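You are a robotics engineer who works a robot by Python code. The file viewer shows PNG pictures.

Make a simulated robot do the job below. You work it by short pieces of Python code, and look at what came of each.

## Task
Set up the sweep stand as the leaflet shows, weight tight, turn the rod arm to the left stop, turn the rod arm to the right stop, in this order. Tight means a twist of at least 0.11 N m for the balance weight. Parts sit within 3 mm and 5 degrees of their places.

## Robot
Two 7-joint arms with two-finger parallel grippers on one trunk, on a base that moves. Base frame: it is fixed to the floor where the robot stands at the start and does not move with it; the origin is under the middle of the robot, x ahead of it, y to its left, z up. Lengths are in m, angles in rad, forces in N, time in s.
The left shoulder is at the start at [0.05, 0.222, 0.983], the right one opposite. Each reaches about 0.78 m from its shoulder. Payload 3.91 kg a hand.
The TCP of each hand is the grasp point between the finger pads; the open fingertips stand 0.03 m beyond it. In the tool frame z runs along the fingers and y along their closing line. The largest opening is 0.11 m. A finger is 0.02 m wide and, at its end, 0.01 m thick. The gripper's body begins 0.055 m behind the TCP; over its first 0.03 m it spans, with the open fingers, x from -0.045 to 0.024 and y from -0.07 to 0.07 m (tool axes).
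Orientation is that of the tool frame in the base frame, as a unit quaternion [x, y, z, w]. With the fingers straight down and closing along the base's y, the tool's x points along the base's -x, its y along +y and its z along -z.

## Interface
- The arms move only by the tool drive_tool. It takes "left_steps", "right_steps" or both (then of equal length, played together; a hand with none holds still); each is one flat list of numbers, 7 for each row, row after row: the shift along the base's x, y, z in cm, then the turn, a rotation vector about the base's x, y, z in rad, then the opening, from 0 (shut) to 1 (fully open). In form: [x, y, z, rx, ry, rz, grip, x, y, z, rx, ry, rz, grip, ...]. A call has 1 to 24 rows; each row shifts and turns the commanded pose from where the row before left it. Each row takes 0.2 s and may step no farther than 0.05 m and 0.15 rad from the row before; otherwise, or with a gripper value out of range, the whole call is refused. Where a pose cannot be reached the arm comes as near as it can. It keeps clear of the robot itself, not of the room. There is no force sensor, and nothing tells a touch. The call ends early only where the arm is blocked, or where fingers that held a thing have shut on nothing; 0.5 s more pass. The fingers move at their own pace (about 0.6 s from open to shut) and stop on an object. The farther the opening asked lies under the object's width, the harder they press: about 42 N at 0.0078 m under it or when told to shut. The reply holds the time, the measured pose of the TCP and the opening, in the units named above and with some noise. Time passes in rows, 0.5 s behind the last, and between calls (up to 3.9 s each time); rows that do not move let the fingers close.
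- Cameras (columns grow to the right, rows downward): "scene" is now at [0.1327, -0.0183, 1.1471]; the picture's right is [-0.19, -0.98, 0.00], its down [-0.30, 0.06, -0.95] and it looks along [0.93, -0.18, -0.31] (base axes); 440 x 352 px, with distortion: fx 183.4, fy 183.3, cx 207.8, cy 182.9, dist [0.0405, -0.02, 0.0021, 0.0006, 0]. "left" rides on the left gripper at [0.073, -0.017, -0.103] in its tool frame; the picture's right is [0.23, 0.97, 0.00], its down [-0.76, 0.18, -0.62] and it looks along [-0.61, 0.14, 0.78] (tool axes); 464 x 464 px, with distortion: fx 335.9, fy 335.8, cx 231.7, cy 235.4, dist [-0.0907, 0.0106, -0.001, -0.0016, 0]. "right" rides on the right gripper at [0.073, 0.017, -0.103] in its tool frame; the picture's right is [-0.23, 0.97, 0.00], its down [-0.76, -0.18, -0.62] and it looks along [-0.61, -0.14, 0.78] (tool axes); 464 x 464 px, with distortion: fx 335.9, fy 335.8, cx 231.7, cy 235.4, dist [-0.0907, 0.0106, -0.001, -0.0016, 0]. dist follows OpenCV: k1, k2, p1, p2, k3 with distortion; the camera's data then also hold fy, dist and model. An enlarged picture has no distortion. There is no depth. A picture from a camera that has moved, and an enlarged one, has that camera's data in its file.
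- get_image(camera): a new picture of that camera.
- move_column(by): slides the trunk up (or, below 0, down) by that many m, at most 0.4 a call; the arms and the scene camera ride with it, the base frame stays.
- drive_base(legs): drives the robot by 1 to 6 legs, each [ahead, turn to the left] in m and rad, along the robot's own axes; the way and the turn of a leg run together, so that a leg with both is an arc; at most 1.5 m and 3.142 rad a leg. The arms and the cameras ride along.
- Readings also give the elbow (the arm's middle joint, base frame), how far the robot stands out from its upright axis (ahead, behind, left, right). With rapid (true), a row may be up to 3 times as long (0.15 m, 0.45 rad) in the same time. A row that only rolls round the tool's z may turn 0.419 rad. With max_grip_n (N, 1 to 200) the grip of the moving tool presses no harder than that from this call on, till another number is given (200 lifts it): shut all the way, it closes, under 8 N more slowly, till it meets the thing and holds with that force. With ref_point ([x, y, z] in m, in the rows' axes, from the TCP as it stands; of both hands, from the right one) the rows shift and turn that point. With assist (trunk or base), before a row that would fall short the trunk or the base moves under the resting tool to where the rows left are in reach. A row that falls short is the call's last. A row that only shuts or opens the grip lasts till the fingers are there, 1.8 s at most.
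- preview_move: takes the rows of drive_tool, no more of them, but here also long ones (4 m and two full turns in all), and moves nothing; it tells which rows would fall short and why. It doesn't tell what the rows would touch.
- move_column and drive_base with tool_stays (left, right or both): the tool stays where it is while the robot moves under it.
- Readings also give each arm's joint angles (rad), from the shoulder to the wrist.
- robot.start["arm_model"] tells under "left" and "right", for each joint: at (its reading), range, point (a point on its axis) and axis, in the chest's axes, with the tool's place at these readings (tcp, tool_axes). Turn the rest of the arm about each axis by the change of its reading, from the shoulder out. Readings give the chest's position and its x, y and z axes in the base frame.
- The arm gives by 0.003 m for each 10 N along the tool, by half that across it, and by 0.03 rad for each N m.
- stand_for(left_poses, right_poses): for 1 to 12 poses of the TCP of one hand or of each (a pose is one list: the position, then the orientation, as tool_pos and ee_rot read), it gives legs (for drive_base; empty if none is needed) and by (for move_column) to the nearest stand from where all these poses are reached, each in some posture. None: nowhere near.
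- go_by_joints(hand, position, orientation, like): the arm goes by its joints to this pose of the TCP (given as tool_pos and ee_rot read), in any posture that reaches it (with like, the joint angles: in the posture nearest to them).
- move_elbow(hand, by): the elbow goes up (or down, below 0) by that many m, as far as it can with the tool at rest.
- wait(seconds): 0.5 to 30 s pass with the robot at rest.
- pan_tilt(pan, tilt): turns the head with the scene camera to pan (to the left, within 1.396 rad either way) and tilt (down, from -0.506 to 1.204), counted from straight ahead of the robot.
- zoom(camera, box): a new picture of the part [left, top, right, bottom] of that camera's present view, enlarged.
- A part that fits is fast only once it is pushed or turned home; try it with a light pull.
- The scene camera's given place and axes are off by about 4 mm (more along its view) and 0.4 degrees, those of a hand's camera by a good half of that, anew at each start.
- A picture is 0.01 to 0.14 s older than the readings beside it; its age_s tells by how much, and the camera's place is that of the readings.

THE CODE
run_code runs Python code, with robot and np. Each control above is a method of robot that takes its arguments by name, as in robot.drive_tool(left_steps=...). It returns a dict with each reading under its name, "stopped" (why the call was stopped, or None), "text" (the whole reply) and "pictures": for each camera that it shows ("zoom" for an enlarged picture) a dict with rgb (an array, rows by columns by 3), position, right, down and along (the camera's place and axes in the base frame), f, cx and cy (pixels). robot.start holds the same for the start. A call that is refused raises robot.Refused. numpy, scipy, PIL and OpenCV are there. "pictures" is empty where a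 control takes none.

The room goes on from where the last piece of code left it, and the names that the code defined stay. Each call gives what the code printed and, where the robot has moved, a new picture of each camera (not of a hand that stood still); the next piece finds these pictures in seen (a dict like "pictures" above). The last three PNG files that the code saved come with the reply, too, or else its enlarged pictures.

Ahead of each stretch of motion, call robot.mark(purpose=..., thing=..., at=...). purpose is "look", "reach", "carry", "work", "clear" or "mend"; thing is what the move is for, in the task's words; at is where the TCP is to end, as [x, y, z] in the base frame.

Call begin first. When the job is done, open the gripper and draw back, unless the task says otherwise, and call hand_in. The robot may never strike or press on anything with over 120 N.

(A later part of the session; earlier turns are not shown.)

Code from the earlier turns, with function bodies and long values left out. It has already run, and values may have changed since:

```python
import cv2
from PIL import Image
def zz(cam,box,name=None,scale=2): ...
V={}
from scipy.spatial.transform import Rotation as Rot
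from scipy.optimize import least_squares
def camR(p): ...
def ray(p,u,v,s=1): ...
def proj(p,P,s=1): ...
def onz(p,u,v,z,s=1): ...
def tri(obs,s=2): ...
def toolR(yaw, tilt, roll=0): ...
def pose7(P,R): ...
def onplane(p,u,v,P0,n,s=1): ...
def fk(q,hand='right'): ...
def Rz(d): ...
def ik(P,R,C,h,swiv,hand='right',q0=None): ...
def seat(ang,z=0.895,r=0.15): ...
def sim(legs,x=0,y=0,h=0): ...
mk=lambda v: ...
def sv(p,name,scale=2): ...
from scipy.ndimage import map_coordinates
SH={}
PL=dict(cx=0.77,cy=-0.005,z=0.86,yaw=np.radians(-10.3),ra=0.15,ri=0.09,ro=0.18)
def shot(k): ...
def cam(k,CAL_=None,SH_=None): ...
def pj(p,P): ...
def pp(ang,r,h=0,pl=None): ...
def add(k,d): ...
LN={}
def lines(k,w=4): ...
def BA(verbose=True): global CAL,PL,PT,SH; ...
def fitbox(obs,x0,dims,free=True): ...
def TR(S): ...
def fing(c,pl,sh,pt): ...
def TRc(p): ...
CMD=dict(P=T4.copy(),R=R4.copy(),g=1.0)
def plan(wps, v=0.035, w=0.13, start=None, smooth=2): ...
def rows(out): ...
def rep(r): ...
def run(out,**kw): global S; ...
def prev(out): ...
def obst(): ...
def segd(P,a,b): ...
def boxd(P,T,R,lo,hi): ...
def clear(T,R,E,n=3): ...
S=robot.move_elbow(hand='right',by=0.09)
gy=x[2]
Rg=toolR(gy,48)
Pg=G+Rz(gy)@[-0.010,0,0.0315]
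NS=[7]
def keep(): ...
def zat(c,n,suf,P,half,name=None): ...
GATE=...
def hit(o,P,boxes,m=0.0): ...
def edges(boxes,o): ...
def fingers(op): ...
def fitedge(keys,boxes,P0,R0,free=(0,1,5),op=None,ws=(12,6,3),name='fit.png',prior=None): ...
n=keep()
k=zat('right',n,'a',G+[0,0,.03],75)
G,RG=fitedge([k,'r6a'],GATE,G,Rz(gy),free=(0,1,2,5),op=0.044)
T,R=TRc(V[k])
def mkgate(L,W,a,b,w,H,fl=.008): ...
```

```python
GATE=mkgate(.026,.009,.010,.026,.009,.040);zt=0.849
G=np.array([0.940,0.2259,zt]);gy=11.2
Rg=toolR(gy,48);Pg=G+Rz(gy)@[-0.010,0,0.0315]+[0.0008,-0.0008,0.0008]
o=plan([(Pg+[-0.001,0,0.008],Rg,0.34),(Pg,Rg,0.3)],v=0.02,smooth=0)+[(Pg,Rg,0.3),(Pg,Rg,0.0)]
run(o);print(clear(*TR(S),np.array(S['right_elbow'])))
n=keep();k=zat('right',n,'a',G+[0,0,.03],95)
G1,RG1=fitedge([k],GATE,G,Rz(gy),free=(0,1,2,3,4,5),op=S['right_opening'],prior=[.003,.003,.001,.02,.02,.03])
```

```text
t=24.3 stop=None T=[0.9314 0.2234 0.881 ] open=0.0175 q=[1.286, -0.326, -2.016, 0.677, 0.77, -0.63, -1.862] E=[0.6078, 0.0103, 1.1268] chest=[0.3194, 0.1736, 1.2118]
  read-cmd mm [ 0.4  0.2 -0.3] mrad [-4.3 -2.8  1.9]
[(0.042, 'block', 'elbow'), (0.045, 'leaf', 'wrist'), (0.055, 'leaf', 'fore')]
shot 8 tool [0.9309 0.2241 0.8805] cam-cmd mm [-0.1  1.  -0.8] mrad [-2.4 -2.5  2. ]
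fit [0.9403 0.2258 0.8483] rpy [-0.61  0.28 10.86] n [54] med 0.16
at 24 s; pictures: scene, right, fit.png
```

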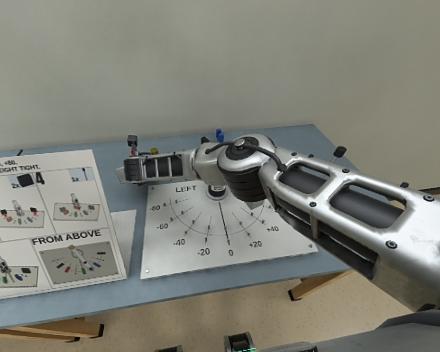

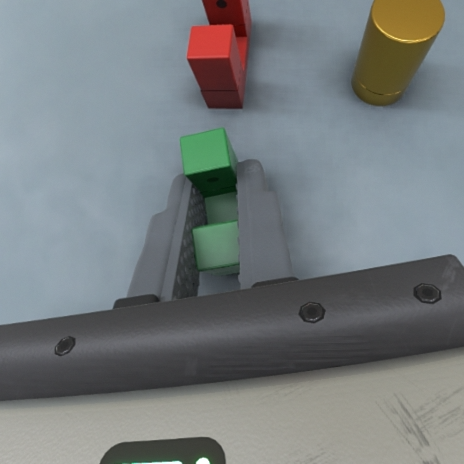

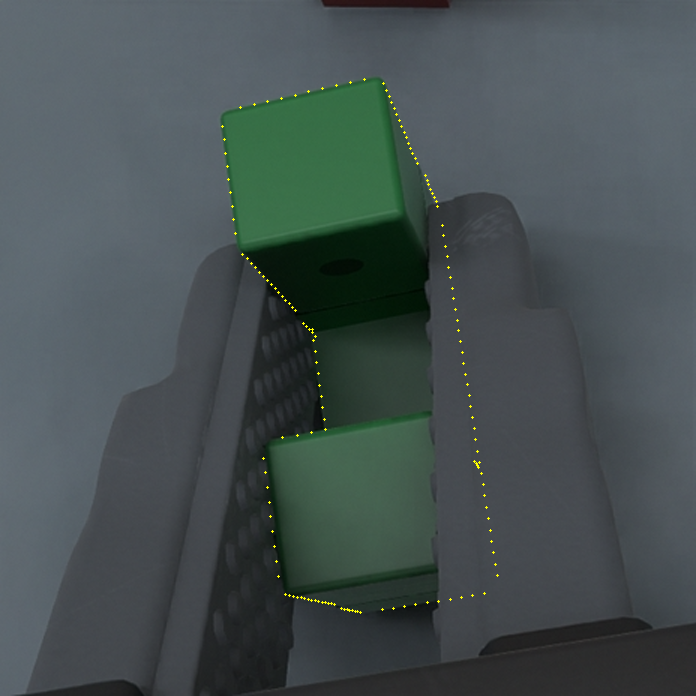

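```python
T,R=TRc(V[k])
G1,RG1=fitedge([k],GATE,G,Rz(gy),free=(0,1,2,5),op=S['right_opening'],name=None)
HP=R.T@(G1-T);HR=R.T@RG1;print(HP,HR)
def squareH(HP,HR):
    # the pads hold the part's long faces: its y axis is the tool's closing line
    y=np.array([0,np.sign(HR[1,1]),0]);z=HR[:,2]-y*(HR[:,2]@y);z/=np.linalg.norm(z);return HP,np.c_[np.cross(y,z),y,z]
HP,HR=squareH(HP,HR)
def toolfor(P,Ro): R=Ro@HR.T; return np.array(P)-R@HP,R
def seatR(a,flip=0): return Rz(np.degrees(PL['yaw'])+a+flip)
def chest(): return np.array(S['chest position']),np.degrees(np.arctan2(S['chest axes'][0][1],S['chest axes'][0][0]))
def check(o,sw=12,step=2):
    C,h=chest();q=np.array(S['right_joint angles'])
    for i in sorted(set(list(range(0,len(o),step))+[len(o)-1])):
        P,R,g=o[i];q,e,E,d=ik(P,R,C,h,sw,q0=q);print(i,P,np.round(q,2),round(e,3),round(d,3),clear(P,R,E,2))
Pt,Rt=toolfor(pp(0,0.15,0),seatR(0));print(Pt)
o=plan([(CMD['P']+[-0.003,-0.003,0.025],None,0),([0.89,0.175,0.935],None,0),([0.80,0.145,0.945],toolR(3,48),0),([0.68,0.125,0.945],toolR(-4,48),0),([0.615,0.07,0.93],Rt,0),(Pt+[0,0,0.021],Rt,0,0.02)],v=0.04,smooth=1)
check(o,step=1);prev(o)
```

```text
fit [0.9403 0.226  0.8485] rpy [ 0.    0.   10.95] n [53] med 0.46
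[-0.0175 -0.0001  0.0285] [[ 0.6676  0.0063  0.7445]
 [ 0.0063 -1.      0.0028]
 [ 0.7445  0.0028 -0.6676]]
[0.6157 0.0199 0.8933]
0 [0.931  0.2232 0.8813] [ 1.28 -0.31 -1.98  0.69  0.74 -0.64 -1.87] 0.0 0.564 [(0.038, 'block', 'elbow'), (0.045, 'leaf', 'wrist')]
1 [0.924  0.2153 0.9036] [ 1.34 -0.23 -1.95  0.88  0.71 -0.72 -1.82] 0.0 0.547 [(0.04, 'leaf', 'wrist'), (0.047, 'block', 'elbow')]
2 [0.909  0.1976 0.9206] [ 1.4  -0.12 -1.93  1.09  0.67 -0.8  -1.75] 0.0 0.521 [(0.047, 'leaf', 'wrist'), (0.048, 'knob', 'fore')]
3 [0.8872 0.1781 0.9322] [ 1.44 -0.01 -1.93  1.3   0.62 -0.87 -1.68] 0.0 0.491 [(0.046, 'knob', 'fore'), (0.062, 'leaf', 'wrist')]
4 [0.86   0.165  0.9383] [ 1.46  0.06 -1.93  1.46  0.57 -0.99 -1.57] 0.0 0.462 [(0.048, 'knob', 'fore'), (0.064, 'leaf', 'body')]
5 [0.83   0.155  0.9417] [ 1.48  0.1  -1.94  1.61  0.54 -1.11 -1.47] 0.0 0.434 [(0.052, 'knob', 'fore'), (0.055, 'leaf', 'body')]
6 [0.8    0.1462 0.9442] [ 1.49  0.13 -1.96  1.75  0.51 -1.22 -1.37] 0.0 0.407 [(0.056, 'leaf', 'body'), (0.059, 'knob', 'fore')]
7 [0.77  0.14  0.945] [ 1.5   0.14 -1.98  1.86  0.5  -1.32 -1.28] 0.0 0.382 [(0.06, 'block', 'fore'), (0.061, 'leaf', 'body')]
8 [0.74  0.135 0.945] [ 1.5   0.14 -2.01  1.96  0.49 -1.42 -1.19] 0.0 0.358 [(0.062, 'block', 'fore'), (0.065, 'bar', 'body')]
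9 [0.71  0.13  0.945] [ 1.51  0.13 -2.03  2.06  0.49 -1.52 -1.1 ] 0.0 0.336 [(0.066, 'bar', 'body'), (0.066, 'block', 'fore')]
10 [0.6821 0.1217 0.9437] [ 1.51  0.11 -2.07  2.15  0.48 -1.61 -1.01] 0.0 0.315 [(0.064, 'bar', 'body'), (0.065, 'block', 'body')]
11 [0.6583 0.1067 0.94  ] [ 1.5   0.12 -2.11  2.22  0.47 -1.69 -0.92] 0.0 0.296 [(0.05, 'block', 'body'), (0.055, 'bar', 'body')]
12 [0.6367 0.0883 0.935 ] [ 1.49  0.13 -2.16  2.29  0.45 -1.76 -0.83] 0.0 0.277 [(0.038, 'block', 'body'), (0.047, 'bar', 'body')]
13 [0.6205 0.0704 0.9299] [ 1.48  0.15 -2.21  2.35  0.43 -1.81 -0.76] 0.0 0.264 [(0.036, 'block', 'body'), (0.047, 'bar', 'body')]
14 [0.6152 0.0533 0.9248] [ 1.46  0.21 -2.25  2.38  0.37 -1.81 -0.77] 0.0 0.254 [(0.033, 'block', 'body'), (0.045, 'bar', 'body')]
15 [0.6155 0.0366 0.9195] [ 1.45  0.28 -2.28  2.4   0.29 -1.78 -0.8 ] 0.0 0.25 [(0.031, 'block', 'body'), (0.039, 'block', 'cam')]
16 [0.6157 0.0199 0.9143] [ 1.43  0.37 -2.3   2.41  0.22 -1.76 -0.84] 0.0 0.246 [(0.026, 'block', 'cam'), (0.031, 'block', 'body')]
16 rows: every row is in reach
at 24 s; pictures: scene
```

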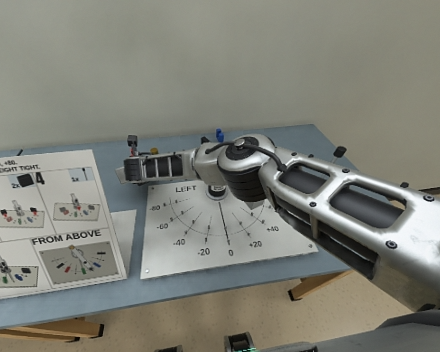

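```python
robot.mark(purpose='carry',thing='green gate',at=[float(x) for x in Pt])
run(o[:5]);c=clear(*TR(S),np.array(S['right_elbow']));print(c)
if c[0][0]>0.03:
    run(o[4:]);print(clear(*TR(S),np.array(S['right_elbow'])))
    n=keep()
```

```text
t=25.6 stop=None T=[0.8611 0.1672 0.94  ] open=0.0175 q=[1.499, 0.038, -1.974, 1.457, 0.595, -0.965, -1.536] E=[0.6232, -0.0998, 1.1807] chest=[0.3193, 0.1737, 1.2118]
  read-cmd mm [1.1 2.2 1.7] mrad [ 1.4 -0.6  1.8]
[(0.053, 'knob', 'fore'), (0.063, 'leaf', 'body'), (0.069, 'leaf', 'wrist')]
t=28.4 stop=None T=[0.6159 0.0205 0.917 ] open=0.0175 q=[1.415, 0.375, -2.283, 2.414, 0.211, -1.761, -0.859] E=[0.587, -0.1991, 1.1573] chest=[0.319, 0.1732, 1.2128]
  read-cmd mm [0.2 0.6 2.7] mrad [ 2.9 -2.4  3. ]
[(0.027, 'block', 'cam'), (0.03, 'block', 'body'), (0.041, 'bar', 'body')]
shot 9 tool [0.6159 0.0213 0.9156] cam-cmd mm [0.2 1.5 1.3] mrad [ 4.6 -1.5  2.4]
at 28 s; pictures: scene, right
```

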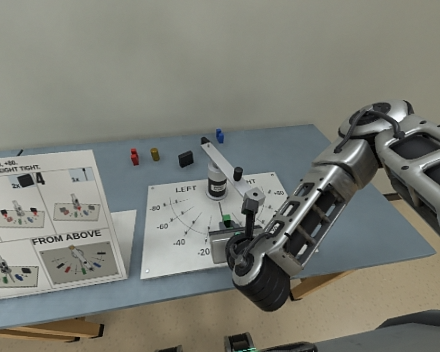

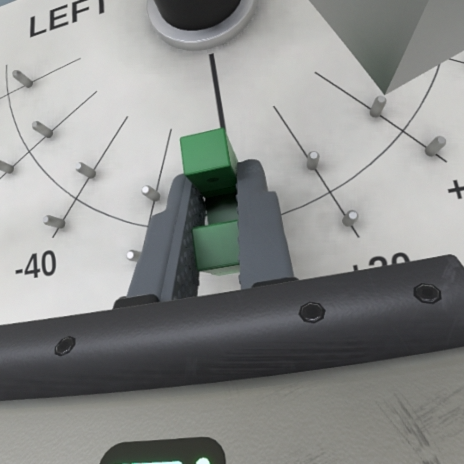

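```python
def locate(n,keys,w=5):
    s='r%d'%n
    for ww in (w,3):
        for k in keys: lines(k,ww)
        def f(x):
            r=[x/[.0007,.0007,.0007,.002,.002,.002]]
            for k in keys:
                L=LN[k]
                if len(L): r.append(((pj(cam(k,None,{s:x}),pp(L[:,0],np.where(L[:,2]>0,PL['ra'],L[:,1])))-L[:,3:5])*L[:,5:7]).sum(1)/0.3)
            return np.concatenate(r)
        so=least_squares(f,SH.get(s,np.zeros(6)),x_scale=1e-3,loss='soft_l1');SH[s]=so.x
    print('locate',[len(LN[k]) for k in keys],np.round(so.x*1000,1),'med',round(np.median(abs(so.fun[6:]))*0.3,2))
def measure(ang,boxes,flip=0,name='fit.png',free=(0,1,2,4)):
    global HP,HR
    n=keep();V['r%db'%n]=zz('right',[60,0,400,340]);locate(n,['r%d'%n,'r%db'%n])
    T,R=TRc(V['r%d'%n]);s='r%d'%n;sh=SH.pop(s)
    k=zat('right',n,'a',T+R@HP+[0,0,.03],100)
    P,Ro=fitedge([k],boxes,T+R@HP,R@HR,free=free,op=S['right_opening'],prior=[.003,.001,.001,.02,.01,.03],name=name)
    print('in-hand change mm',np.round(Ro.T@(P-T-R@HP)*1000,2))
    p0=cam(k);SH[s]=sh;p1=cam(k);dR=camR(p1)@camR(p0).T;P=p1['position']+dR@(P-p0['position']);Ro=dR@Ro
    Rs=seatR(ang,flip);e=P-pp(ang,0.15);er=Rot.from_matrix(Rs.T@Ro).as_rotvec()
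    print('off seat (along,across,up) mm',np.round(Rs.T@e*1000,2),'deg',np.round(np.degrees(er),2))
    return P,Ro
P,Ro=measure(0,GATE)
n=NS[0]-1
k=zat('right',n,'c',pp(20,0.15,0.01),60)
im=cv2.resize(V[k]['rgb'],None,fx=2,fy=2,interpolation=cv2.INTER_CUBIC)
for r in(.132,.168):
    for hh in (0,0.0115):
        for q in proj(cam(k),pp(20,r,hh)+0.003*np.array([[np.cos(t),np.sin(t),0] for t in np.arange(0,6.28,.4)]),2): cv2.circle(im,(int(q[0]),int(q[1])),1,(255,0,0),-1)
Image.fromarray(im).save('a.png')
```

```text
shot 10 tool [0.6159 0.0213 0.9156] cam-cmd mm [0.2 1.5 1.3] mrad [ 4.6 -1.5  2.4]
locate [186, 129] [ 0.6  0.3 -0.7 -0.2  0.7 -0.4] med 0.08
fit [0.6254 0.0197 0.8836] rpy [  0.28  -0.19 -10.01] n [71] med 0.21
in-hand change mm [-0.01 -0.25  0.05]
off seat (along,across,up) mm [-0.53  0.71 22.83] deg [ 0.23 -0.17  0.15]
at 28 s; pictures: fit.png, a.png
```

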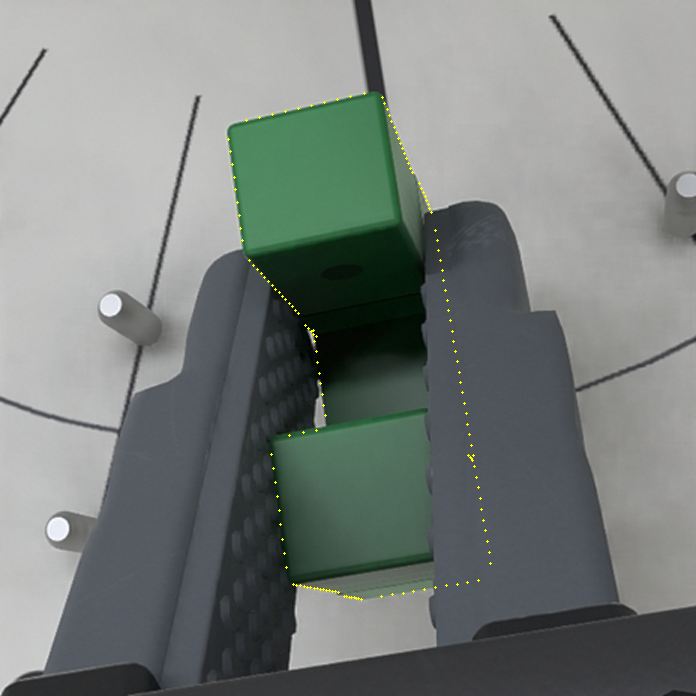

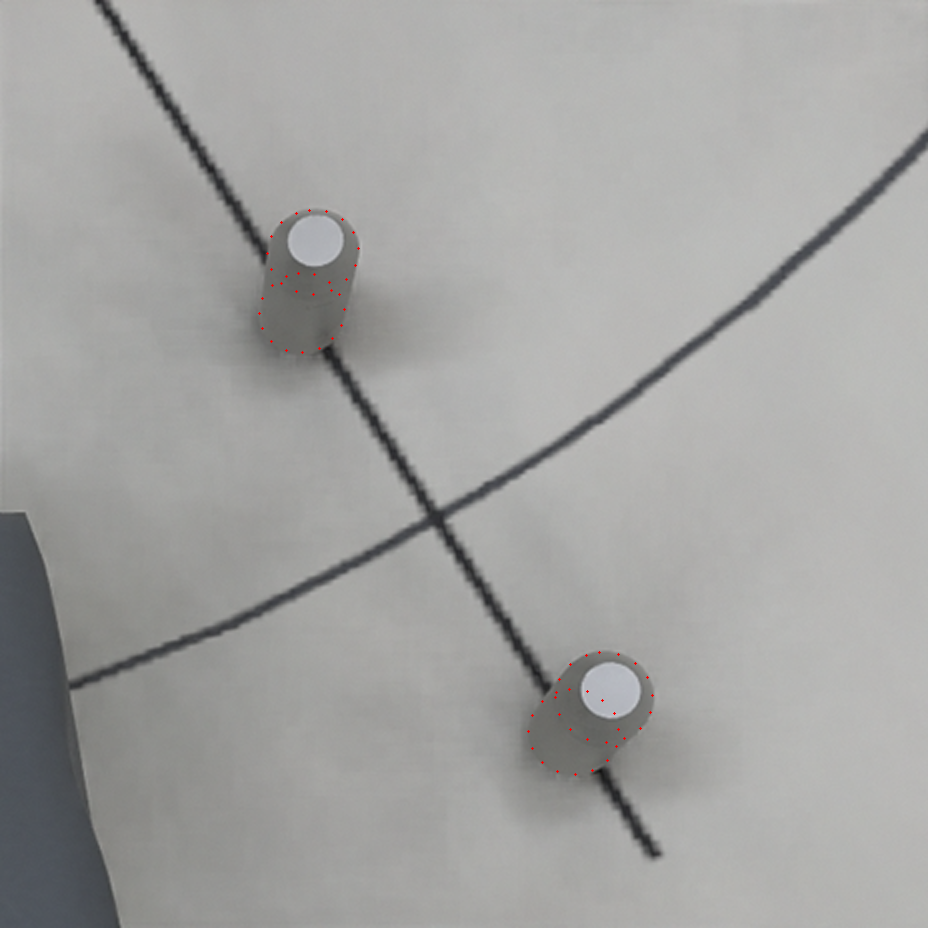

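```python
def corrected(P,Ro,ang,flip=0,gain=1.0):
    dR=Rot.from_rotvec(gain*Rot.from_matrix(seatR(ang,flip)@Ro.T).as_rotvec()).as_matrix();Rn=dR@CMD['R']
    return CMD['P']+CMD['R']@HP-(P-pp(ang,0.15))-Rn@HP,Rn
Pt,Rt=corrected(P,Ro,0,gain=0.7)
run(plan([(Pt+[0,0,0.018],Rt,0),(Pt+[0,0,0.008],Rt,0,0.004)],smooth=0))
P,Ro=measure(0,GATE,name=None)
```

```text
t=29.5 stop=None T=[0.6151 0.0201 0.9   ] open=0.0175 q=[1.381, 0.367, -2.311, 2.367, 0.18, -1.745, -0.848] E=[0.5831, -0.1942, 1.147] chest=[0.3189, 0.1731, 1.2128]
  read-cmd mm [-1.1  0.9  0.5] mrad [ 0.9 -2.8  0.6]
shot 11 tool [0.6162 0.0207 0.8999] cam-cmd mm [0.  1.5 0.4] mrad [ 1.2 -2.6 -1.1]
locate [200, 125] [0.6 0.3 0.2 1.7 2.1 0. ] med 0.12
fit [0.6256 0.0188 0.8679] rpy [ -0.07  -0.13 -10.32] n [72] med 0.23
in-hand change mm [-0.01 -0.23  0.02]
off seat (along,across,up) mm [ 0.26 -0.3   6.21] deg [-0.2  -0.2  -0.21]
at 30 s; pictures: scene, right, 093_zoom.png, 094_zoom.png
```

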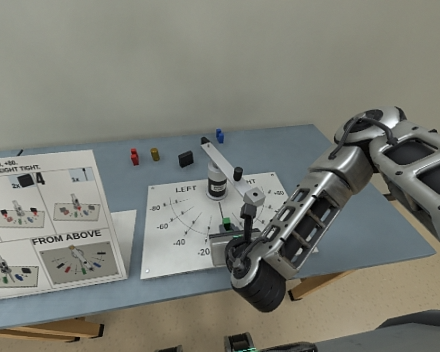

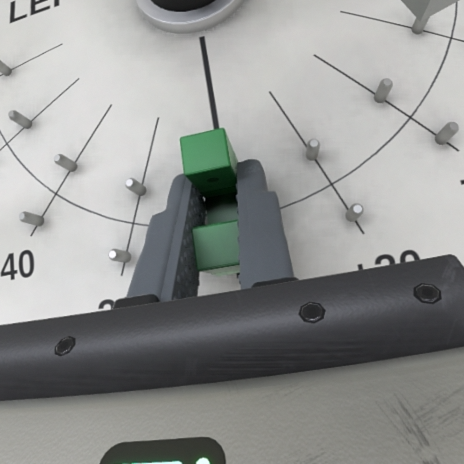

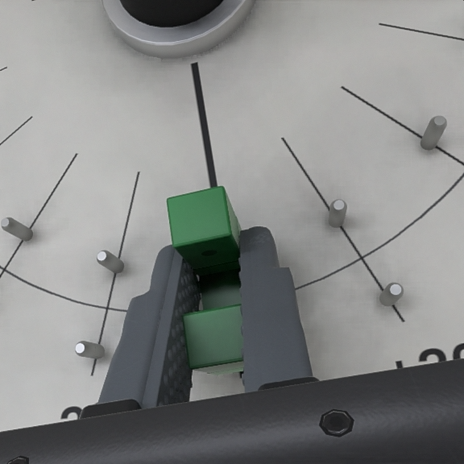

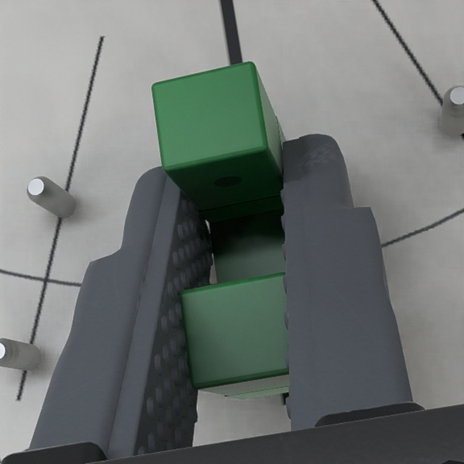

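```python
robot.mark(purpose='work',thing='green gate',at=[float(x) for x in Pt])
run(plan([(Pt+[0,0,-0.003],Rt,0,0.004)],smooth=0))
P,Ro=measure(0,GATE)
```

```text
t=30.3 stop=None T=[0.6151 0.02   0.8932] open=0.0175 q=[1.367, 0.361, -2.321, 2.346, 0.161, -1.738, -0.843] E=[0.5825, -0.1957, 1.1408] chest=[0.3165, 0.1726, 1.2139]
  read-cmd mm [-1.1  0.8  4.7] mrad [ 0.7 -4.6  0.7]
shot 12 tool [0.616  0.0202 0.8934] cam-cmd mm [-0.2  1.1  4.9] mrad [ 1.5 -7.1 -0. ]
locate [189, 121] [-0.   0.1  0.2  0.6  3.1  1. ] med 0.11
fit [0.6254 0.0184 0.8615] rpy [ -0.    -0.34 -10.26] n [72] med 0.28
in-hand change mm [-0.06 -0.24  0.08]
off seat (along,across,up) mm [ 0.21 -0.29 -0.06] deg [-0.17 -0.33 -0.2 ]
at 30 s; pictures: scene, right, fit.png
```

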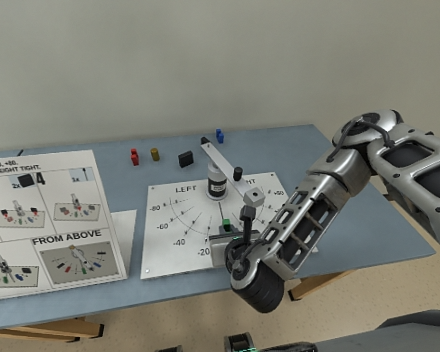

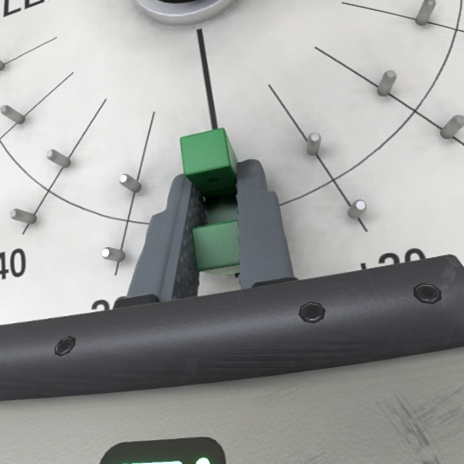

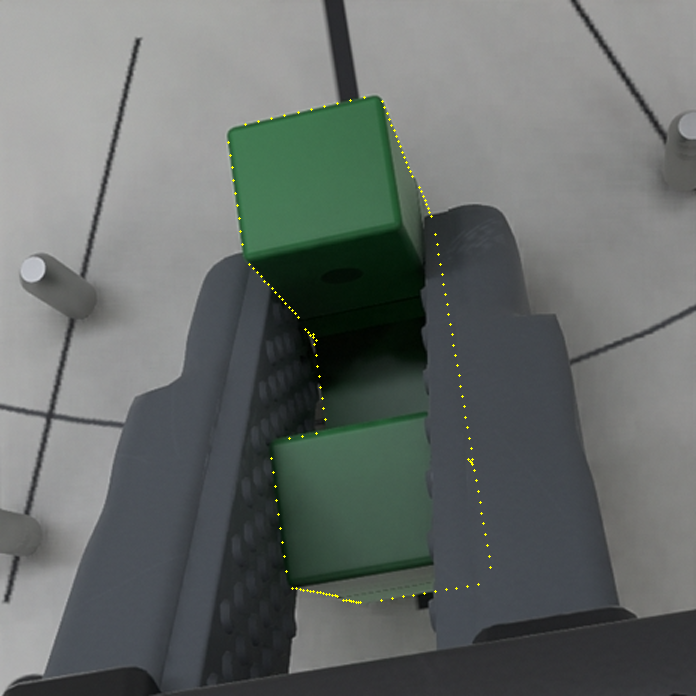

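```python
def quiet():
    Image.new('RGB',(8,8)).save('q.png')
run(plan([(Pt+[0,0,0.0035],Rt,0,0.004)],smooth=0))
P,Ro=measure(0,GATE,name=None);quiet()
```

```text
t=31.0 stop=None T=[0.616  0.0192 0.8945] open=0.0175 q=[1.37, 0.363, -2.316, 2.354, 0.169, -1.74, -0.846] E=[0.5814, -0.1924, 1.143] chest=[0.3186, 0.1732, 1.2125]
  read-cmd mm [-0.2  0.  -0.5] mrad [ 0.1 -0.1 -2. ]
shot 13 tool [0.616  0.0196 0.895 ] cam-cmd mm [-0.2  0.5 -0. ] mrad [ 0.9 -2.6 -0.1]
locate [187, 122] [-0.5  0.5  0.1  0.9  2.3  0.8] med 0.12
fit [0.6254 0.0178 0.8629] rpy [ -0.09  -0.13 -10.26] n [70] med 0.22
in-hand change mm [ 0.   -0.23  0.  ]
off seat (along,across,up) mm [ 0.04 -0.25  1.53] deg [-0.21 -0.15 -0.18]
at 31 s; pictures: scene, q.png
```

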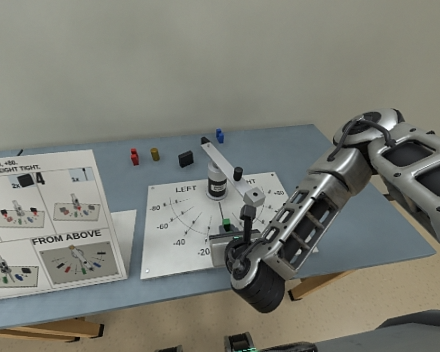

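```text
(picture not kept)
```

```python
run(plan([(Pt+[0.0008,0,-0.007],Rt,0,0.004)],smooth=0))
P,Ro=measure(0,GATE,name=None);quiet()
```

```text
t=31.8 stop=None T=[0.6151 0.0199 0.8938] open=0.0175 q=[1.365, 0.363, -2.32, 2.344, 0.161, -1.733, -0.846] E=[0.5855, -0.196, 1.1431] chest=[0.3179, 0.173, 1.2143]
  read-cmd mm [-1.9  0.7  9.3] mrad [ 0.5 -6.4  0.7]
shot 14 tool [0.6158 0.0206 0.8941] cam-cmd mm [-1.2  1.4  9.6] mrad [-1.4 -4.4 -0.1]
locate [187, 120] [ 0.7 -0.   0.9  1.3 -0.3  0.7] med 0.11
fit [0.6252 0.0187 0.8621] rpy [ -0.2   -0.18 -10.26] n [72] med 0.28
in-hand change mm [-0.07 -0.24  0.06]
off seat (along,across,up) mm [ 0.31 -0.2  -0.11] deg [-0.18 -0.25 -0.17]
at 32 s; pictures: scene, q.png
```

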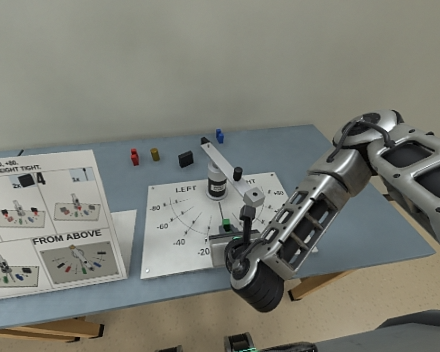

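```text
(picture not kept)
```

```python
run(plan([(Pt+[0,0,0.0032],Rt,0,0.006)],smooth=0))
P,Ro=measure(0,GATE,name=None);quiet()
```

```text
t=32.6 stop=None T=[0.6165 0.0197 0.8955] open=0.0175 q=[1.382, 0.356, -2.325, 2.356, 0.176, -1.737, -0.834] E=[0.5845, -0.1927, 1.1476] chest=[0.3181, 0.173, 1.2131]
  read-cmd mm [0.3 0.5 0.8] mrad [-0.2 -2.7 -2. ]
shot 15 tool [0.6164 0.0207 0.8949] cam-cmd mm [0.2 1.5 0.2] mrad [ 1.7 -1.5 -1.5]
locate [187, 123] [ 0.5  0.3 -0.3  2.2  2.2 -0.8] med 0.11
fit [0.6257 0.0189 0.8629] rpy [ -0.05  -0.05 -10.34] n [70] med 0.22
in-hand change mm [ 0.   -0.22  0.  ]
off seat (along,across,up) mm [ 0.35 -0.2   1.8 ] deg [-0.21 -0.16 -0.19]
at 33 s; pictures: scene, q.png
```

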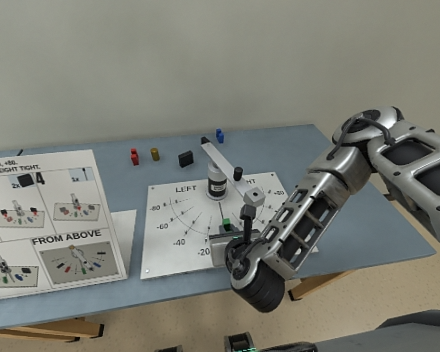

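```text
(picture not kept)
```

```python
robot.mark(purpose='clear',thing='green gate',at=[float(x) for x in Pt+[0,0.02,0.055]])
P0=Pt+[0,0,0.0005]
o=plan([(P0,Rt,0)],smooth=0)+[(P0,Rt,0.36)]
o+=plan([(Pt+[-0.003,0.0,0.045],Rt,0.36),(Pt+[0.0,0.02,0.057],Rt,0.36)],v=0.025,start=o[-1],smooth=0)[1:]
check(o[2:],step=1)
run(o)
Gr=np.array([1.0240,0.2278,zt]);ry=-3.4
Rg=toolR(ry,32);Pg=Gr+Rz(ry)@[-0.011,0,0.0335]
robot.mark(purpose='reach',thing='red gate',at=[float(x) for x in Pg])
C,h=chest();T,R=TR(S);E=np.array(S['right_elbow'])
for a in (0,8,16,24,33): print(a,Rz(a)@(T-C)+C,clear(Rz(a)@(T-C)+C,Rz(a)@R,Rz(a)@(E-C)+C))
```

```text
0 [0.6162 0.0192 0.892 ] [ 1.38  0.36 -2.33  2.34  0.17 -1.73 -0.83] 0.0 0.264 [(0.014, 'block', 'cam'), (0.03, 'bar', 'cam')]
1 [0.6147 0.0192 0.9142] [ 1.43  0.37 -2.3   2.41  0.22 -1.75 -0.84] 0.0 0.247 [(0.026, 'block', 'cam'), (0.032, 'block', 'body')]
2 [0.6132 0.0192 0.9365] [ 1.47  0.38 -2.26  2.47  0.28 -1.78 -0.85] 0.0 0.232 [(0.023, 'block', 'body'), (0.031, 'block', 'fing')]
3 [0.6162 0.0392 0.9485] [ 1.51  0.29 -2.2   2.45  0.39 -1.81 -0.82] 0.0 0.235 [(0.022, 'block', 'body'), (0.03, 'block', 'fing')]
t=34.3 stop=None T=[0.6158 0.0401 0.9474] open=0.0396 q=[1.45, 0.318, -2.159, 2.45, 0.358, -1.836, -0.883] E=[0.5948, -0.1844, 1.1678] chest=[0.3182, 0.1729, 1.2134]
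  read-cmd mm [-0.4  0.9 -1.1] mrad [-0.2 -2.7 -2. ]
0 [0.6158 0.0401 0.9474] [(0.023, 'block', 'body'), (0.032, 'block', 'fing'), (0.037, 'bar', 'fing')]
8 [0.6314 0.0828 0.9474] [(0.028, 'block', 'body'), (0.039, 'bar', 'body'), (0.059, 'block', 'fing')]
16 [0.6409 0.1273 0.9474] [(0.06, 'block', 'fore'), (0.065, 'block', 'body'), (0.071, 'bar', 'body')]
24 [0.6441 0.1726 0.9474] [(0.059, 'leaf', 'fing'), (0.067, 'knob', 'elbow'), (0.068, 'knob', 'fore')]
33 [0.6401 0.2236 0.9474] [(0.016, 'leaf', 'fing'), (0.081, 'knob', 'elbow'), (0.089, 'knob', 'fore')]
at 34 s; pictures: scene, right
```

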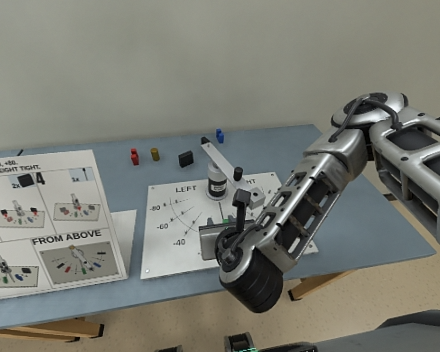

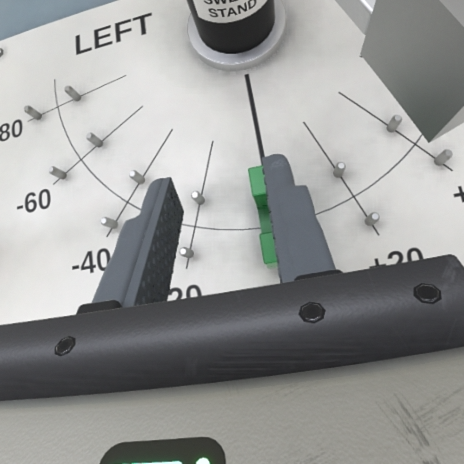

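```python
o=plan([([0.625,0.09,0.955],toolR(-8,47),0.36),([0.70,0.13,0.96],toolR(-4,44),0.36),([0.82,0.15,0.965],toolR(-3,40),0.36),([0.92,0.185,0.96],toolR(ry,36),0.38)],v=0.042,smooth=1)
check(o,step=1);prev(o)
```

```text
0 [0.6162 0.0392 0.9485] [ 1.51  0.29 -2.2   2.45  0.39 -1.81 -0.82] 0.0 0.236 [(0.022, 'block', 'body'), (0.03, 'block', 'fing')]
1 [0.6206 0.0646 0.9517] [ 1.52  0.2  -2.16  2.4   0.47 -1.8  -0.81] 0.0 0.248 [(0.027, 'block', 'body'), (0.042, 'bar', 'body')]
2 [0.6301 0.087  0.9546] [ 1.53  0.14 -2.11  2.35  0.52 -1.77 -0.84] 0.0 0.264 [(0.038, 'block', 'body'), (0.049, 'bar', 'body')]
3 [0.65   0.1033 0.9567] [ 1.54  0.13 -2.06  2.27  0.56 -1.7  -0.92] 0.0 0.284 [(0.047, 'block', 'body'), (0.055, 'bar', 'body')]
4 [0.675  0.1167 0.9583] [ 1.55  0.13 -2.02  2.18  0.59 -1.61 -1.01] 0.0 0.306 [(0.06, 'block', 'body'), (0.063, 'bar', 'body')]
5 [0.7037 0.1283 0.96  ] [ 1.55  0.13 -1.98  2.08  0.62 -1.52 -1.11] 0.0 0.332 [(0.068, 'bar', 'body'), (0.072, 'knob', 'body')]
6 [0.74   0.1367 0.9617] [ 1.55  0.13 -1.94  1.94  0.67 -1.43 -1.23] 0.0 0.364 [(0.061, 'leaf', 'body'), (0.07, 'bar', 'body')]
7 [0.78   0.1433 0.9633] [ 1.55  0.1  -1.91  1.78  0.73 -1.33 -1.35] 0.0 0.401 [(0.051, 'leaf', 'body'), (0.069, 'bar', 'body')]
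8 [0.8183 0.1512 0.9642] [ 1.54  0.06 -1.88  1.6   0.8  -1.24 -1.48] 0.0 0.438 [(0.043, 'leaf', 'body'), (0.07, 'bar', 'body')]
9 [0.8533 0.1617 0.9633] [ 1.53 -0.01 -1.87  1.39  0.87 -1.16 -1.6 ] 0.0 0.475 [(0.046, 'leaf', 'body'), (0.047, 'leaf', 'wrist')]
10 [0.8867 0.1733 0.9617] [ 1.51 -0.11 -1.86  1.16  0.96 -1.09 -1.74] 0.0 0.512 [(0.028, 'leaf', 'wrist'), (0.038, 'leaf', 'fore')]
11 [0.92  0.185 0.96 ] [ 1.49 -0.24 -1.86  0.86  1.08 -1.02 -1.92] 0.0 0.549 [(0.023, 'leaf', 'wrist'), (0.033, 'leaf', 'fore')]
11 rows: every row is in reach
at 34 s; pictures: scene
```

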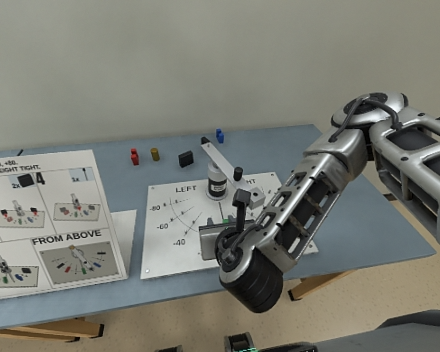

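```python
o=plan([([0.625,0.09,0.955],toolR(-8,47),0.36),([0.70,0.125,0.96],toolR(-4,44),0.36),([0.82,0.14,0.965],toolR(-3,40),0.36),([0.935,0.155,0.962],toolR(ry,36),0.38)],v=0.042,smooth=1)
run(o);print(clear(*TR(S),np.array(S['right_elbow'])))
S=robot.drive_base(legs=[[0,float(np.radians(35))]],tool_stays='right');rep(S)
print(clear(*TR(S),np.array(S['right_elbow'])),chest())
S=robot.pan_tilt(pan=-0.8,tilt=0.85);rep(S)
n=keep()
```

```text
t=36.8 stop=None T=[0.9349 0.1561 0.9619] open=0.0426 q=[1.452, -0.161, -1.763, 0.869, 1.014, -1.025, -2.002] E=[0.6242, -0.0414, 1.1748] chest=[0.3181, 0.1728, 1.2134]
  read-cmd mm [-0.1  1.1 -0.1] mrad [ 2.6 -4.5 -0.8]
[(0.055, 'leaf', 'wrist'), (0.065, 'leaf', 'fore'), (0.068, 'leaf', 'neck')]
t=42.6 stop=None T=[0.9343 0.1607 0.9627] open=0.0426 q=[1.573, 0.812, -1.892, 1.712, 0.857, -1.215, -1.513] E=[0.7436, -0.0976, 1.2096] chest=[0.3184, 0.1728, 1.213]
  read-cmd mm [-0.7  5.7  0.7] mrad [ 1.4 -2.6  9.3]
[(0.052, 'leaf', 'wrist'), (0.062, 'leaf', 'fore'), (0.065, 'leaf', 'neck')] (array([0.3184, 0.1728, 1.213 ]), np.float64(25.304204214059983))
t=44.0 stop=None T=[0.9342 0.1611 0.9629] open=0.0426 q=[1.573, 0.81, -1.892, 1.712, 0.857, -1.215, -1.513] E=[0.7436, -0.0976, 1.2096] chest=[0.3182, 0.1729, 1.213]
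  read-cmd mm [-0.8  6.1  0.9] mrad [-0.5 -2.5  8.7]
shot 16 tool [0.9342 0.1599 0.962 ] cam-cmd mm [-0.8  4.9 -0. ] mrad [ 1.9 -2.1 10. ]
at 44 s; pictures: scene, right, left
```

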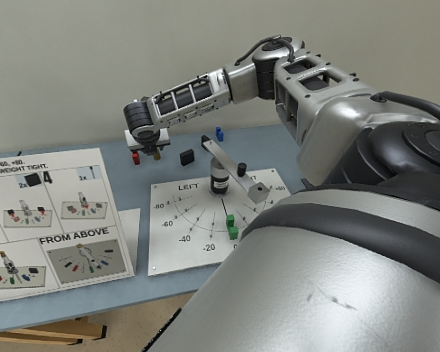

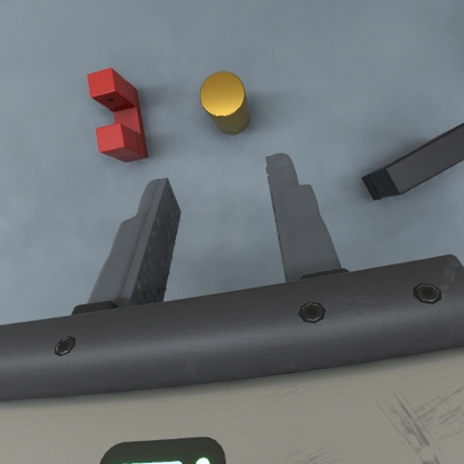

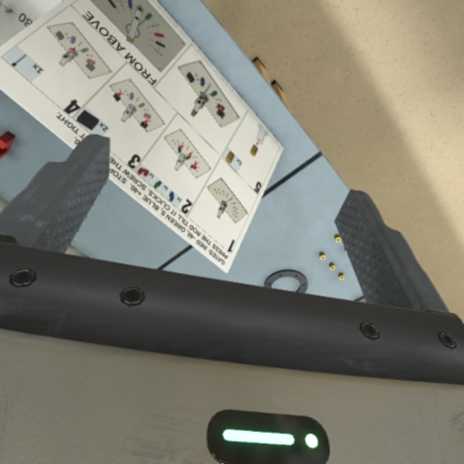

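```python
def sync():
    T,R=TRc(robot.get_image(camera='right')['pictures']['right']);T2,R2=TR(S);CMD.update(P=(T+T2)/2,R=Rot.from_matrix([R,R2]).mean().as_matrix())
sync()
k=zat('right',n,'a',Gr+[0,0,.02],70)
G,RG=fitedge([k],GATE,Gr,Rz(ry),free=(0,1,5),op=0.044,ws=(20,10,5,3))
k2=zat('scene',n,'a',pp(0,.15,.02),35)
fitedge([k2],GATE,pp(0,.15),seatR(0),free=(0,1,5),name='b.png');print(pp(0,.15))
```

```text
fit [1.0234 0.2265 0.849 ] rpy [ 0.    0.   -3.49] n [186] med 0.15
fit [0.6249 0.0183 0.8613] rpy [  0.     0.   -10.27] n [180] med 0.09
[0.6251 0.0183 0.8613]
at 44 s; pictures: fit.png, b.png
```

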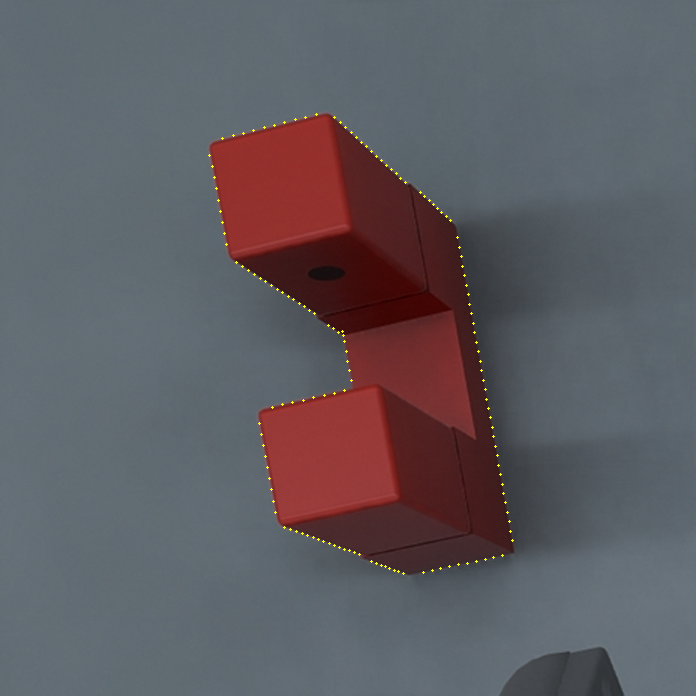

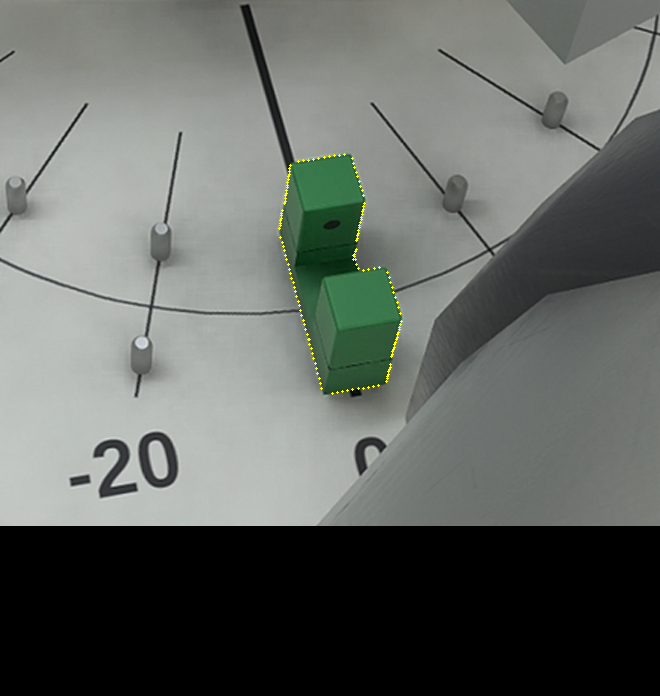

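```python
def offs(n):
    T,R=TRc(V['r%d'%n]);T2,_=TR(S);return (T+T2)/2-CMD['P']
def look_part(G,yaw,boxes,half=80):
    n=keep();k=zat('right',n,'a',G+[0,0,.025],half)
    G2,R2=fitedge([k],boxes,G,Rz(yaw),free=(0,1,5),op=S['right_opening'],ws=(16,8,4,3),name='b.png')
    T,R=TRc(V[k]);y2=np.degrees(np.arctan2(R2[1,0],R2[0,0]))
    return G2,y2,T-CMD['P'],k
def colour_at(k,P):
    u=proj(cam(k),P)[0].astype(int);return V[k]['rgb'][u[1]-3:u[1]+4,u[0]-3:u[0]+4].reshape(-1,3).mean(0)
def grip(G,yaw,Pg,Rg,boxes,g=0.32):
    global HP,HR
    o=plan([(Pg+[0,0,0.008],Rg,g+0.02),(Pg,Rg,g)],v=0.02,smooth=0)+[(Pg,Rg,g),(Pg,Rg,0.0)]
    run(o);print(clear(*TR(S),np.array(S['right_elbow'])))
    n=keep();k=zat('right',n,'a',G+[0,0,.03],100)
    G1,RG1=fitedge([k],boxes,G,Rz(yaw),free=(0,1,2,5),op=S['right_opening'],prior=[.003,.003,.0005,.02,.02,.03])
    T,R=TRc(V[k]);HP,HR=R.T@(G1-T),R.T@RG1;print(HP,HR[1]);HP,HR=squareH(HP,HR)
Gr=np.array([1.0236,0.227,zt]);ry=-3.45
Rg=toolR(ry,32);Pg=Gr+Rz(ry)@[-0.012,0,0.034]
o=plan([([0.985,0.205,0.95],toolR(ry,33),0.38),(Pg+[-0.003,0,0.047],Rg,0.38,0.02)],v=0.036,smooth=1)
run(o);print(clear(*TR(S),np.array(S['right_elbow'])))
G,gy,off,k=look_part(Gr,ry,GATE);c=colour_at(k,G+Rz(gy)@[0.018,0,.04]);print(c)
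if np.linalg.norm(G-Gr)<0.003 and c[0]>1.8*c[1]:
    grip(G,gy,G+Rz(gy)@[-0.012,0,0.034]-0.6*off,toolR(gy,32),GATE)
```

```text
t=45.3 stop=None T=[1.0092 0.2282 0.9304] open=0.0426 q=[1.459, 0.464, -1.813, 1.068, 1.058, -1.072, -1.803] E=[0.754, 0.0023, 1.1766] chest=[0.3182, 0.1729, 1.213]
  read-cmd mm [0.6 0.5 0.4] mrad [ 1.3  5.4 -1.9]
[(0.081, 'leaf', 'fore'), (0.082, 'leaf', 'wrist'), (0.088, 'knob', 'elbow')]
shot 17 tool [1.0093 0.2282 0.9297] cam-cmd mm [ 0.7  0.4 -0.3] mrad [ 2.8  5.3 -1.1]
fit [1.024  0.2284 0.849 ] rpy [ 0.   0.  -3.5] n [191] med 0.26
[146.2653  65.8776  66.    ]
t=46.7 stop=None T=[1.0126 0.2268 0.8824] open=0.0177 q=[1.361, 0.405, -1.815, 0.935, 1.026, -0.981, -1.81] E=[0.7492, 0.0233, 1.1478] chest=[0.3183, 0.1729, 1.213]
  read-cmd mm [ 1.  -2.1 -0.8] mrad [ 1.2  3.  -1. ]
[(0.065, 'knob', 'elbow'), (0.073, 'bar', 'elbow'), (0.087, 'bar', 'fore')]
shot 18 tool [1.0117 0.2285 0.8824] cam-cmd mm [ 0.1 -0.4 -0.7] mrad [ 3.9  5.2 -1.6]
fit [1.0227 0.2278 0.8492] rpy [ 0.    0.   -3.42] n [73] med 0.2
[-0.0081  0.0001  0.0341] [-0.0031 -1.     -0.0036]
at 47 s; pictures: scene, right, b.png, fit.png
```

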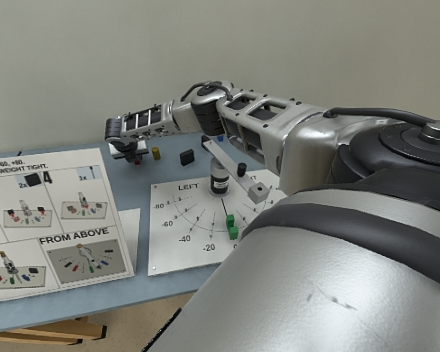

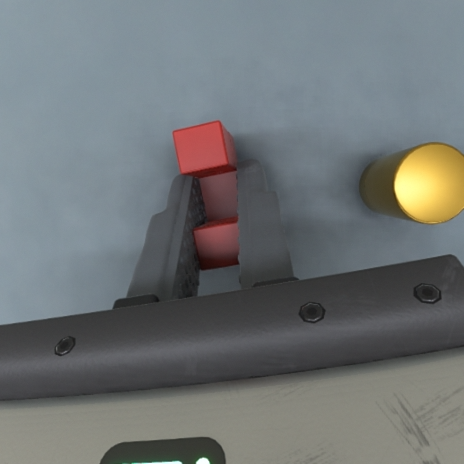

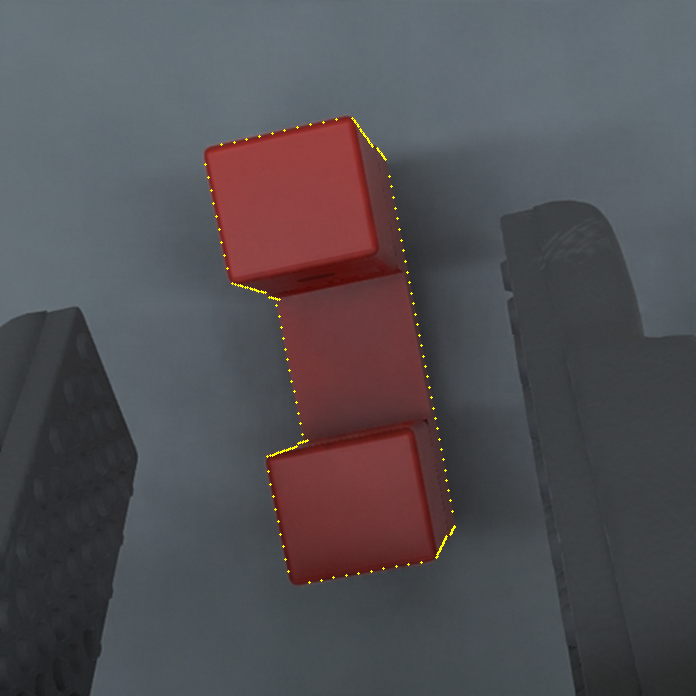

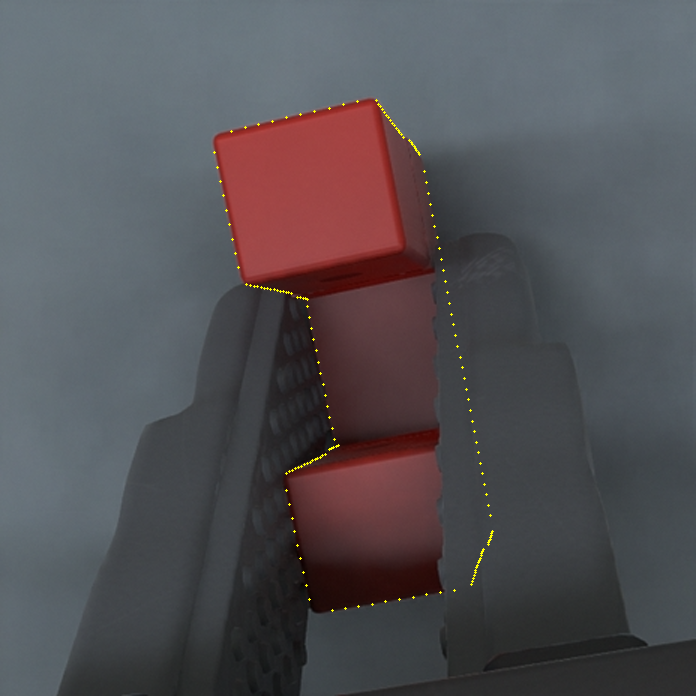

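```python
Pt,Rt=toolfor(pp(-40,0.15,0),seatR(-40));print(Pt)
o=plan([(CMD['P']+[-0.004,0,0.028],None,0),([0.94,0.175,0.935],None,0),([0.86,0.14,0.94],toolR(-6,32),0),([0.76,0.125,0.935],toolR(-22,32),0),(Pt+[0.008,0,0.03],toolR(-46,32),0),(Pt+[0,0,0.020],Rt,0,0.02)],v=0.042,smooth=1)
check(o,step=1);prev(o)
```

```text
[0.6697 0.1156 0.8946]
0 [1.0116 0.2289 0.8832] [ 1.36  0.4  -1.81  0.94  1.02 -0.98 -1.8 ] 0.0 0.54 [(0.066, 'knob', 'elbow'), (0.074, 'bar', 'elbow')]
1 [1.003  0.2244 0.9061] [ 1.41  0.47 -1.82  1.07  1.01 -1.04 -1.76] 0.0 0.524 [(0.077, 'knob', 'elbow'), (0.081, 'leaf', 'fore')]
2 [0.9851 0.2109 0.9191] [ 1.45  0.55 -1.83  1.24  0.98 -1.09 -1.69] 0.0 0.499 [(0.066, 'leaf', 'wrist'), (0.075, 'leaf', 'fore')]
3 [0.9625 0.193  0.9271] [ 1.48  0.65 -1.84  1.42  0.95 -1.14 -1.62] 0.0 0.47 [(0.054, 'leaf', 'wrist'), (0.064, 'leaf', 'fore')]
4 [0.939  0.1766 0.9334] [ 1.5   0.73 -1.86  1.58  0.92 -1.18 -1.56] 0.0 0.441 [(0.048, 'leaf', 'wrist'), (0.058, 'leaf', 'fore')]
5 [0.9133 0.1633 0.9367] [ 1.52  0.79 -1.88  1.72  0.89 -1.23 -1.48] 0.0 0.413 [(0.045, 'leaf', 'wrist'), (0.055, 'leaf', 'fore')]
6 [0.8867 0.1517 0.9383] [ 1.53  0.85 -1.9   1.85  0.85 -1.28 -1.39] 0.0 0.385 [(0.049, 'leaf', 'wrist'), (0.059, 'leaf', 'fore')]
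7 [0.8583 0.1417 0.9392] [ 1.54  0.89 -1.93  1.97  0.82 -1.33 -1.31] 0.0 0.357 [(0.052, 'bar', 'body'), (0.058, 'leaf', 'wrist')]
8 [0.8267 0.135  0.9383] [ 1.55  0.88 -1.95  2.07  0.82 -1.43 -1.14] 0.0 0.334 [(0.051, 'bar', 'body'), (0.061, 'leaf', 'body')]
9 [0.7933 0.13   0.9367] [ 1.55  0.85 -1.98  2.16  0.83 -1.53 -0.96] 0.0 0.312 [(0.052, 'leaf', 'body'), (0.056, 'bar', 'body')]
10 [0.7632 0.1257 0.9348] [ 1.55  0.81 -2.01  2.22  0.86 -1.62 -0.78] 0.0 0.295 [(0.05, 'leaf', 'body'), (0.061, 'bar', 'body')]
11 [0.7394 0.1226 0.9324] [ 1.54  0.76 -2.03  2.26  0.91 -1.68 -0.61] 0.0 0.287 [(0.051, 'leaf', 'body'), (0.067, 'bar', 'body')]
12 [0.7188 0.1203 0.9298] [ 1.54  0.7  -2.04  2.27  0.97 -1.73 -0.44] 0.0 0.282 [(0.052, 'leaf', 'body'), (0.074, 'bar', 'body')]
13 [0.6982 0.1179 0.9272] [ 1.53  0.65 -2.05  2.29  1.04 -1.76 -0.28] 0.0 0.279 [(0.056, 'leaf', 'body'), (0.082, 'bar', 'body')]
14 [0.6808 0.1162 0.9227] [ 1.52  0.6  -2.06  2.29  1.11 -1.77 -0.13] 0.0 0.279 [(0.058, 'leaf', 'body'), (0.086, 'block', 'body')]
15 [0.6697 0.1156 0.9146] [ 1.51  0.57 -2.08  2.27  1.14 -1.76 -0.03] 0.0 0.283 [(0.059, 'leaf', 'body'), (0.086, 'knob', 'fore')]
15 rows: every row is in reach
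at 47 s; pictures: scene
```

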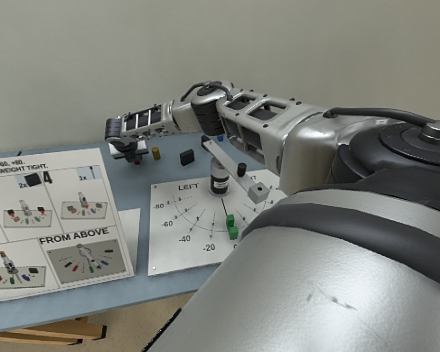

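```python
robot.mark(purpose='carry',thing='red gate',at=[float(x) for x in Pt])
run(o);print(clear(*TR(S),np.array(S['right_elbow'])))
P,Ro=measure(-40,GATE)
```

```text
t=50.2 stop=None T=[0.6714 0.1158 0.9142] open=0.0177 q=[1.433, 0.607, -2.002, 2.274, 1.1, -1.822, -0.063] E=[0.7539, -0.0369, 1.1697] chest=[0.3183, 0.1729, 1.2131]
  read-cmd mm [ 1.7  0.2 -0.4] mrad [ 2.9 -3.1 -1.6]
[(0.058, 'leaf', 'body'), (0.073, 'knob', 'fore'), (0.08, 'knob', 'elbow')]
shot 19 tool [0.6712 0.1156 0.9148] cam-cmd mm [ 1.5 -0.   0.2] mrad [ 2.9 -4.9 -2.2]
locate [122, 102] [-0.2 -0.5  0.6 -1.5  2.7 -0.3] med 0.1
fit [0.6782 0.1075 0.8816] rpy [  0.32   0.37 -50.27] n [73] med 0.11
in-hand change mm [-0.34  0.12  0.13]
off seat (along,across,up) mm [ 0.85  1.3  19.66] deg [ 0.18  0.48 -0.08]
at 50 s; pictures: scene, right, fit.png
```

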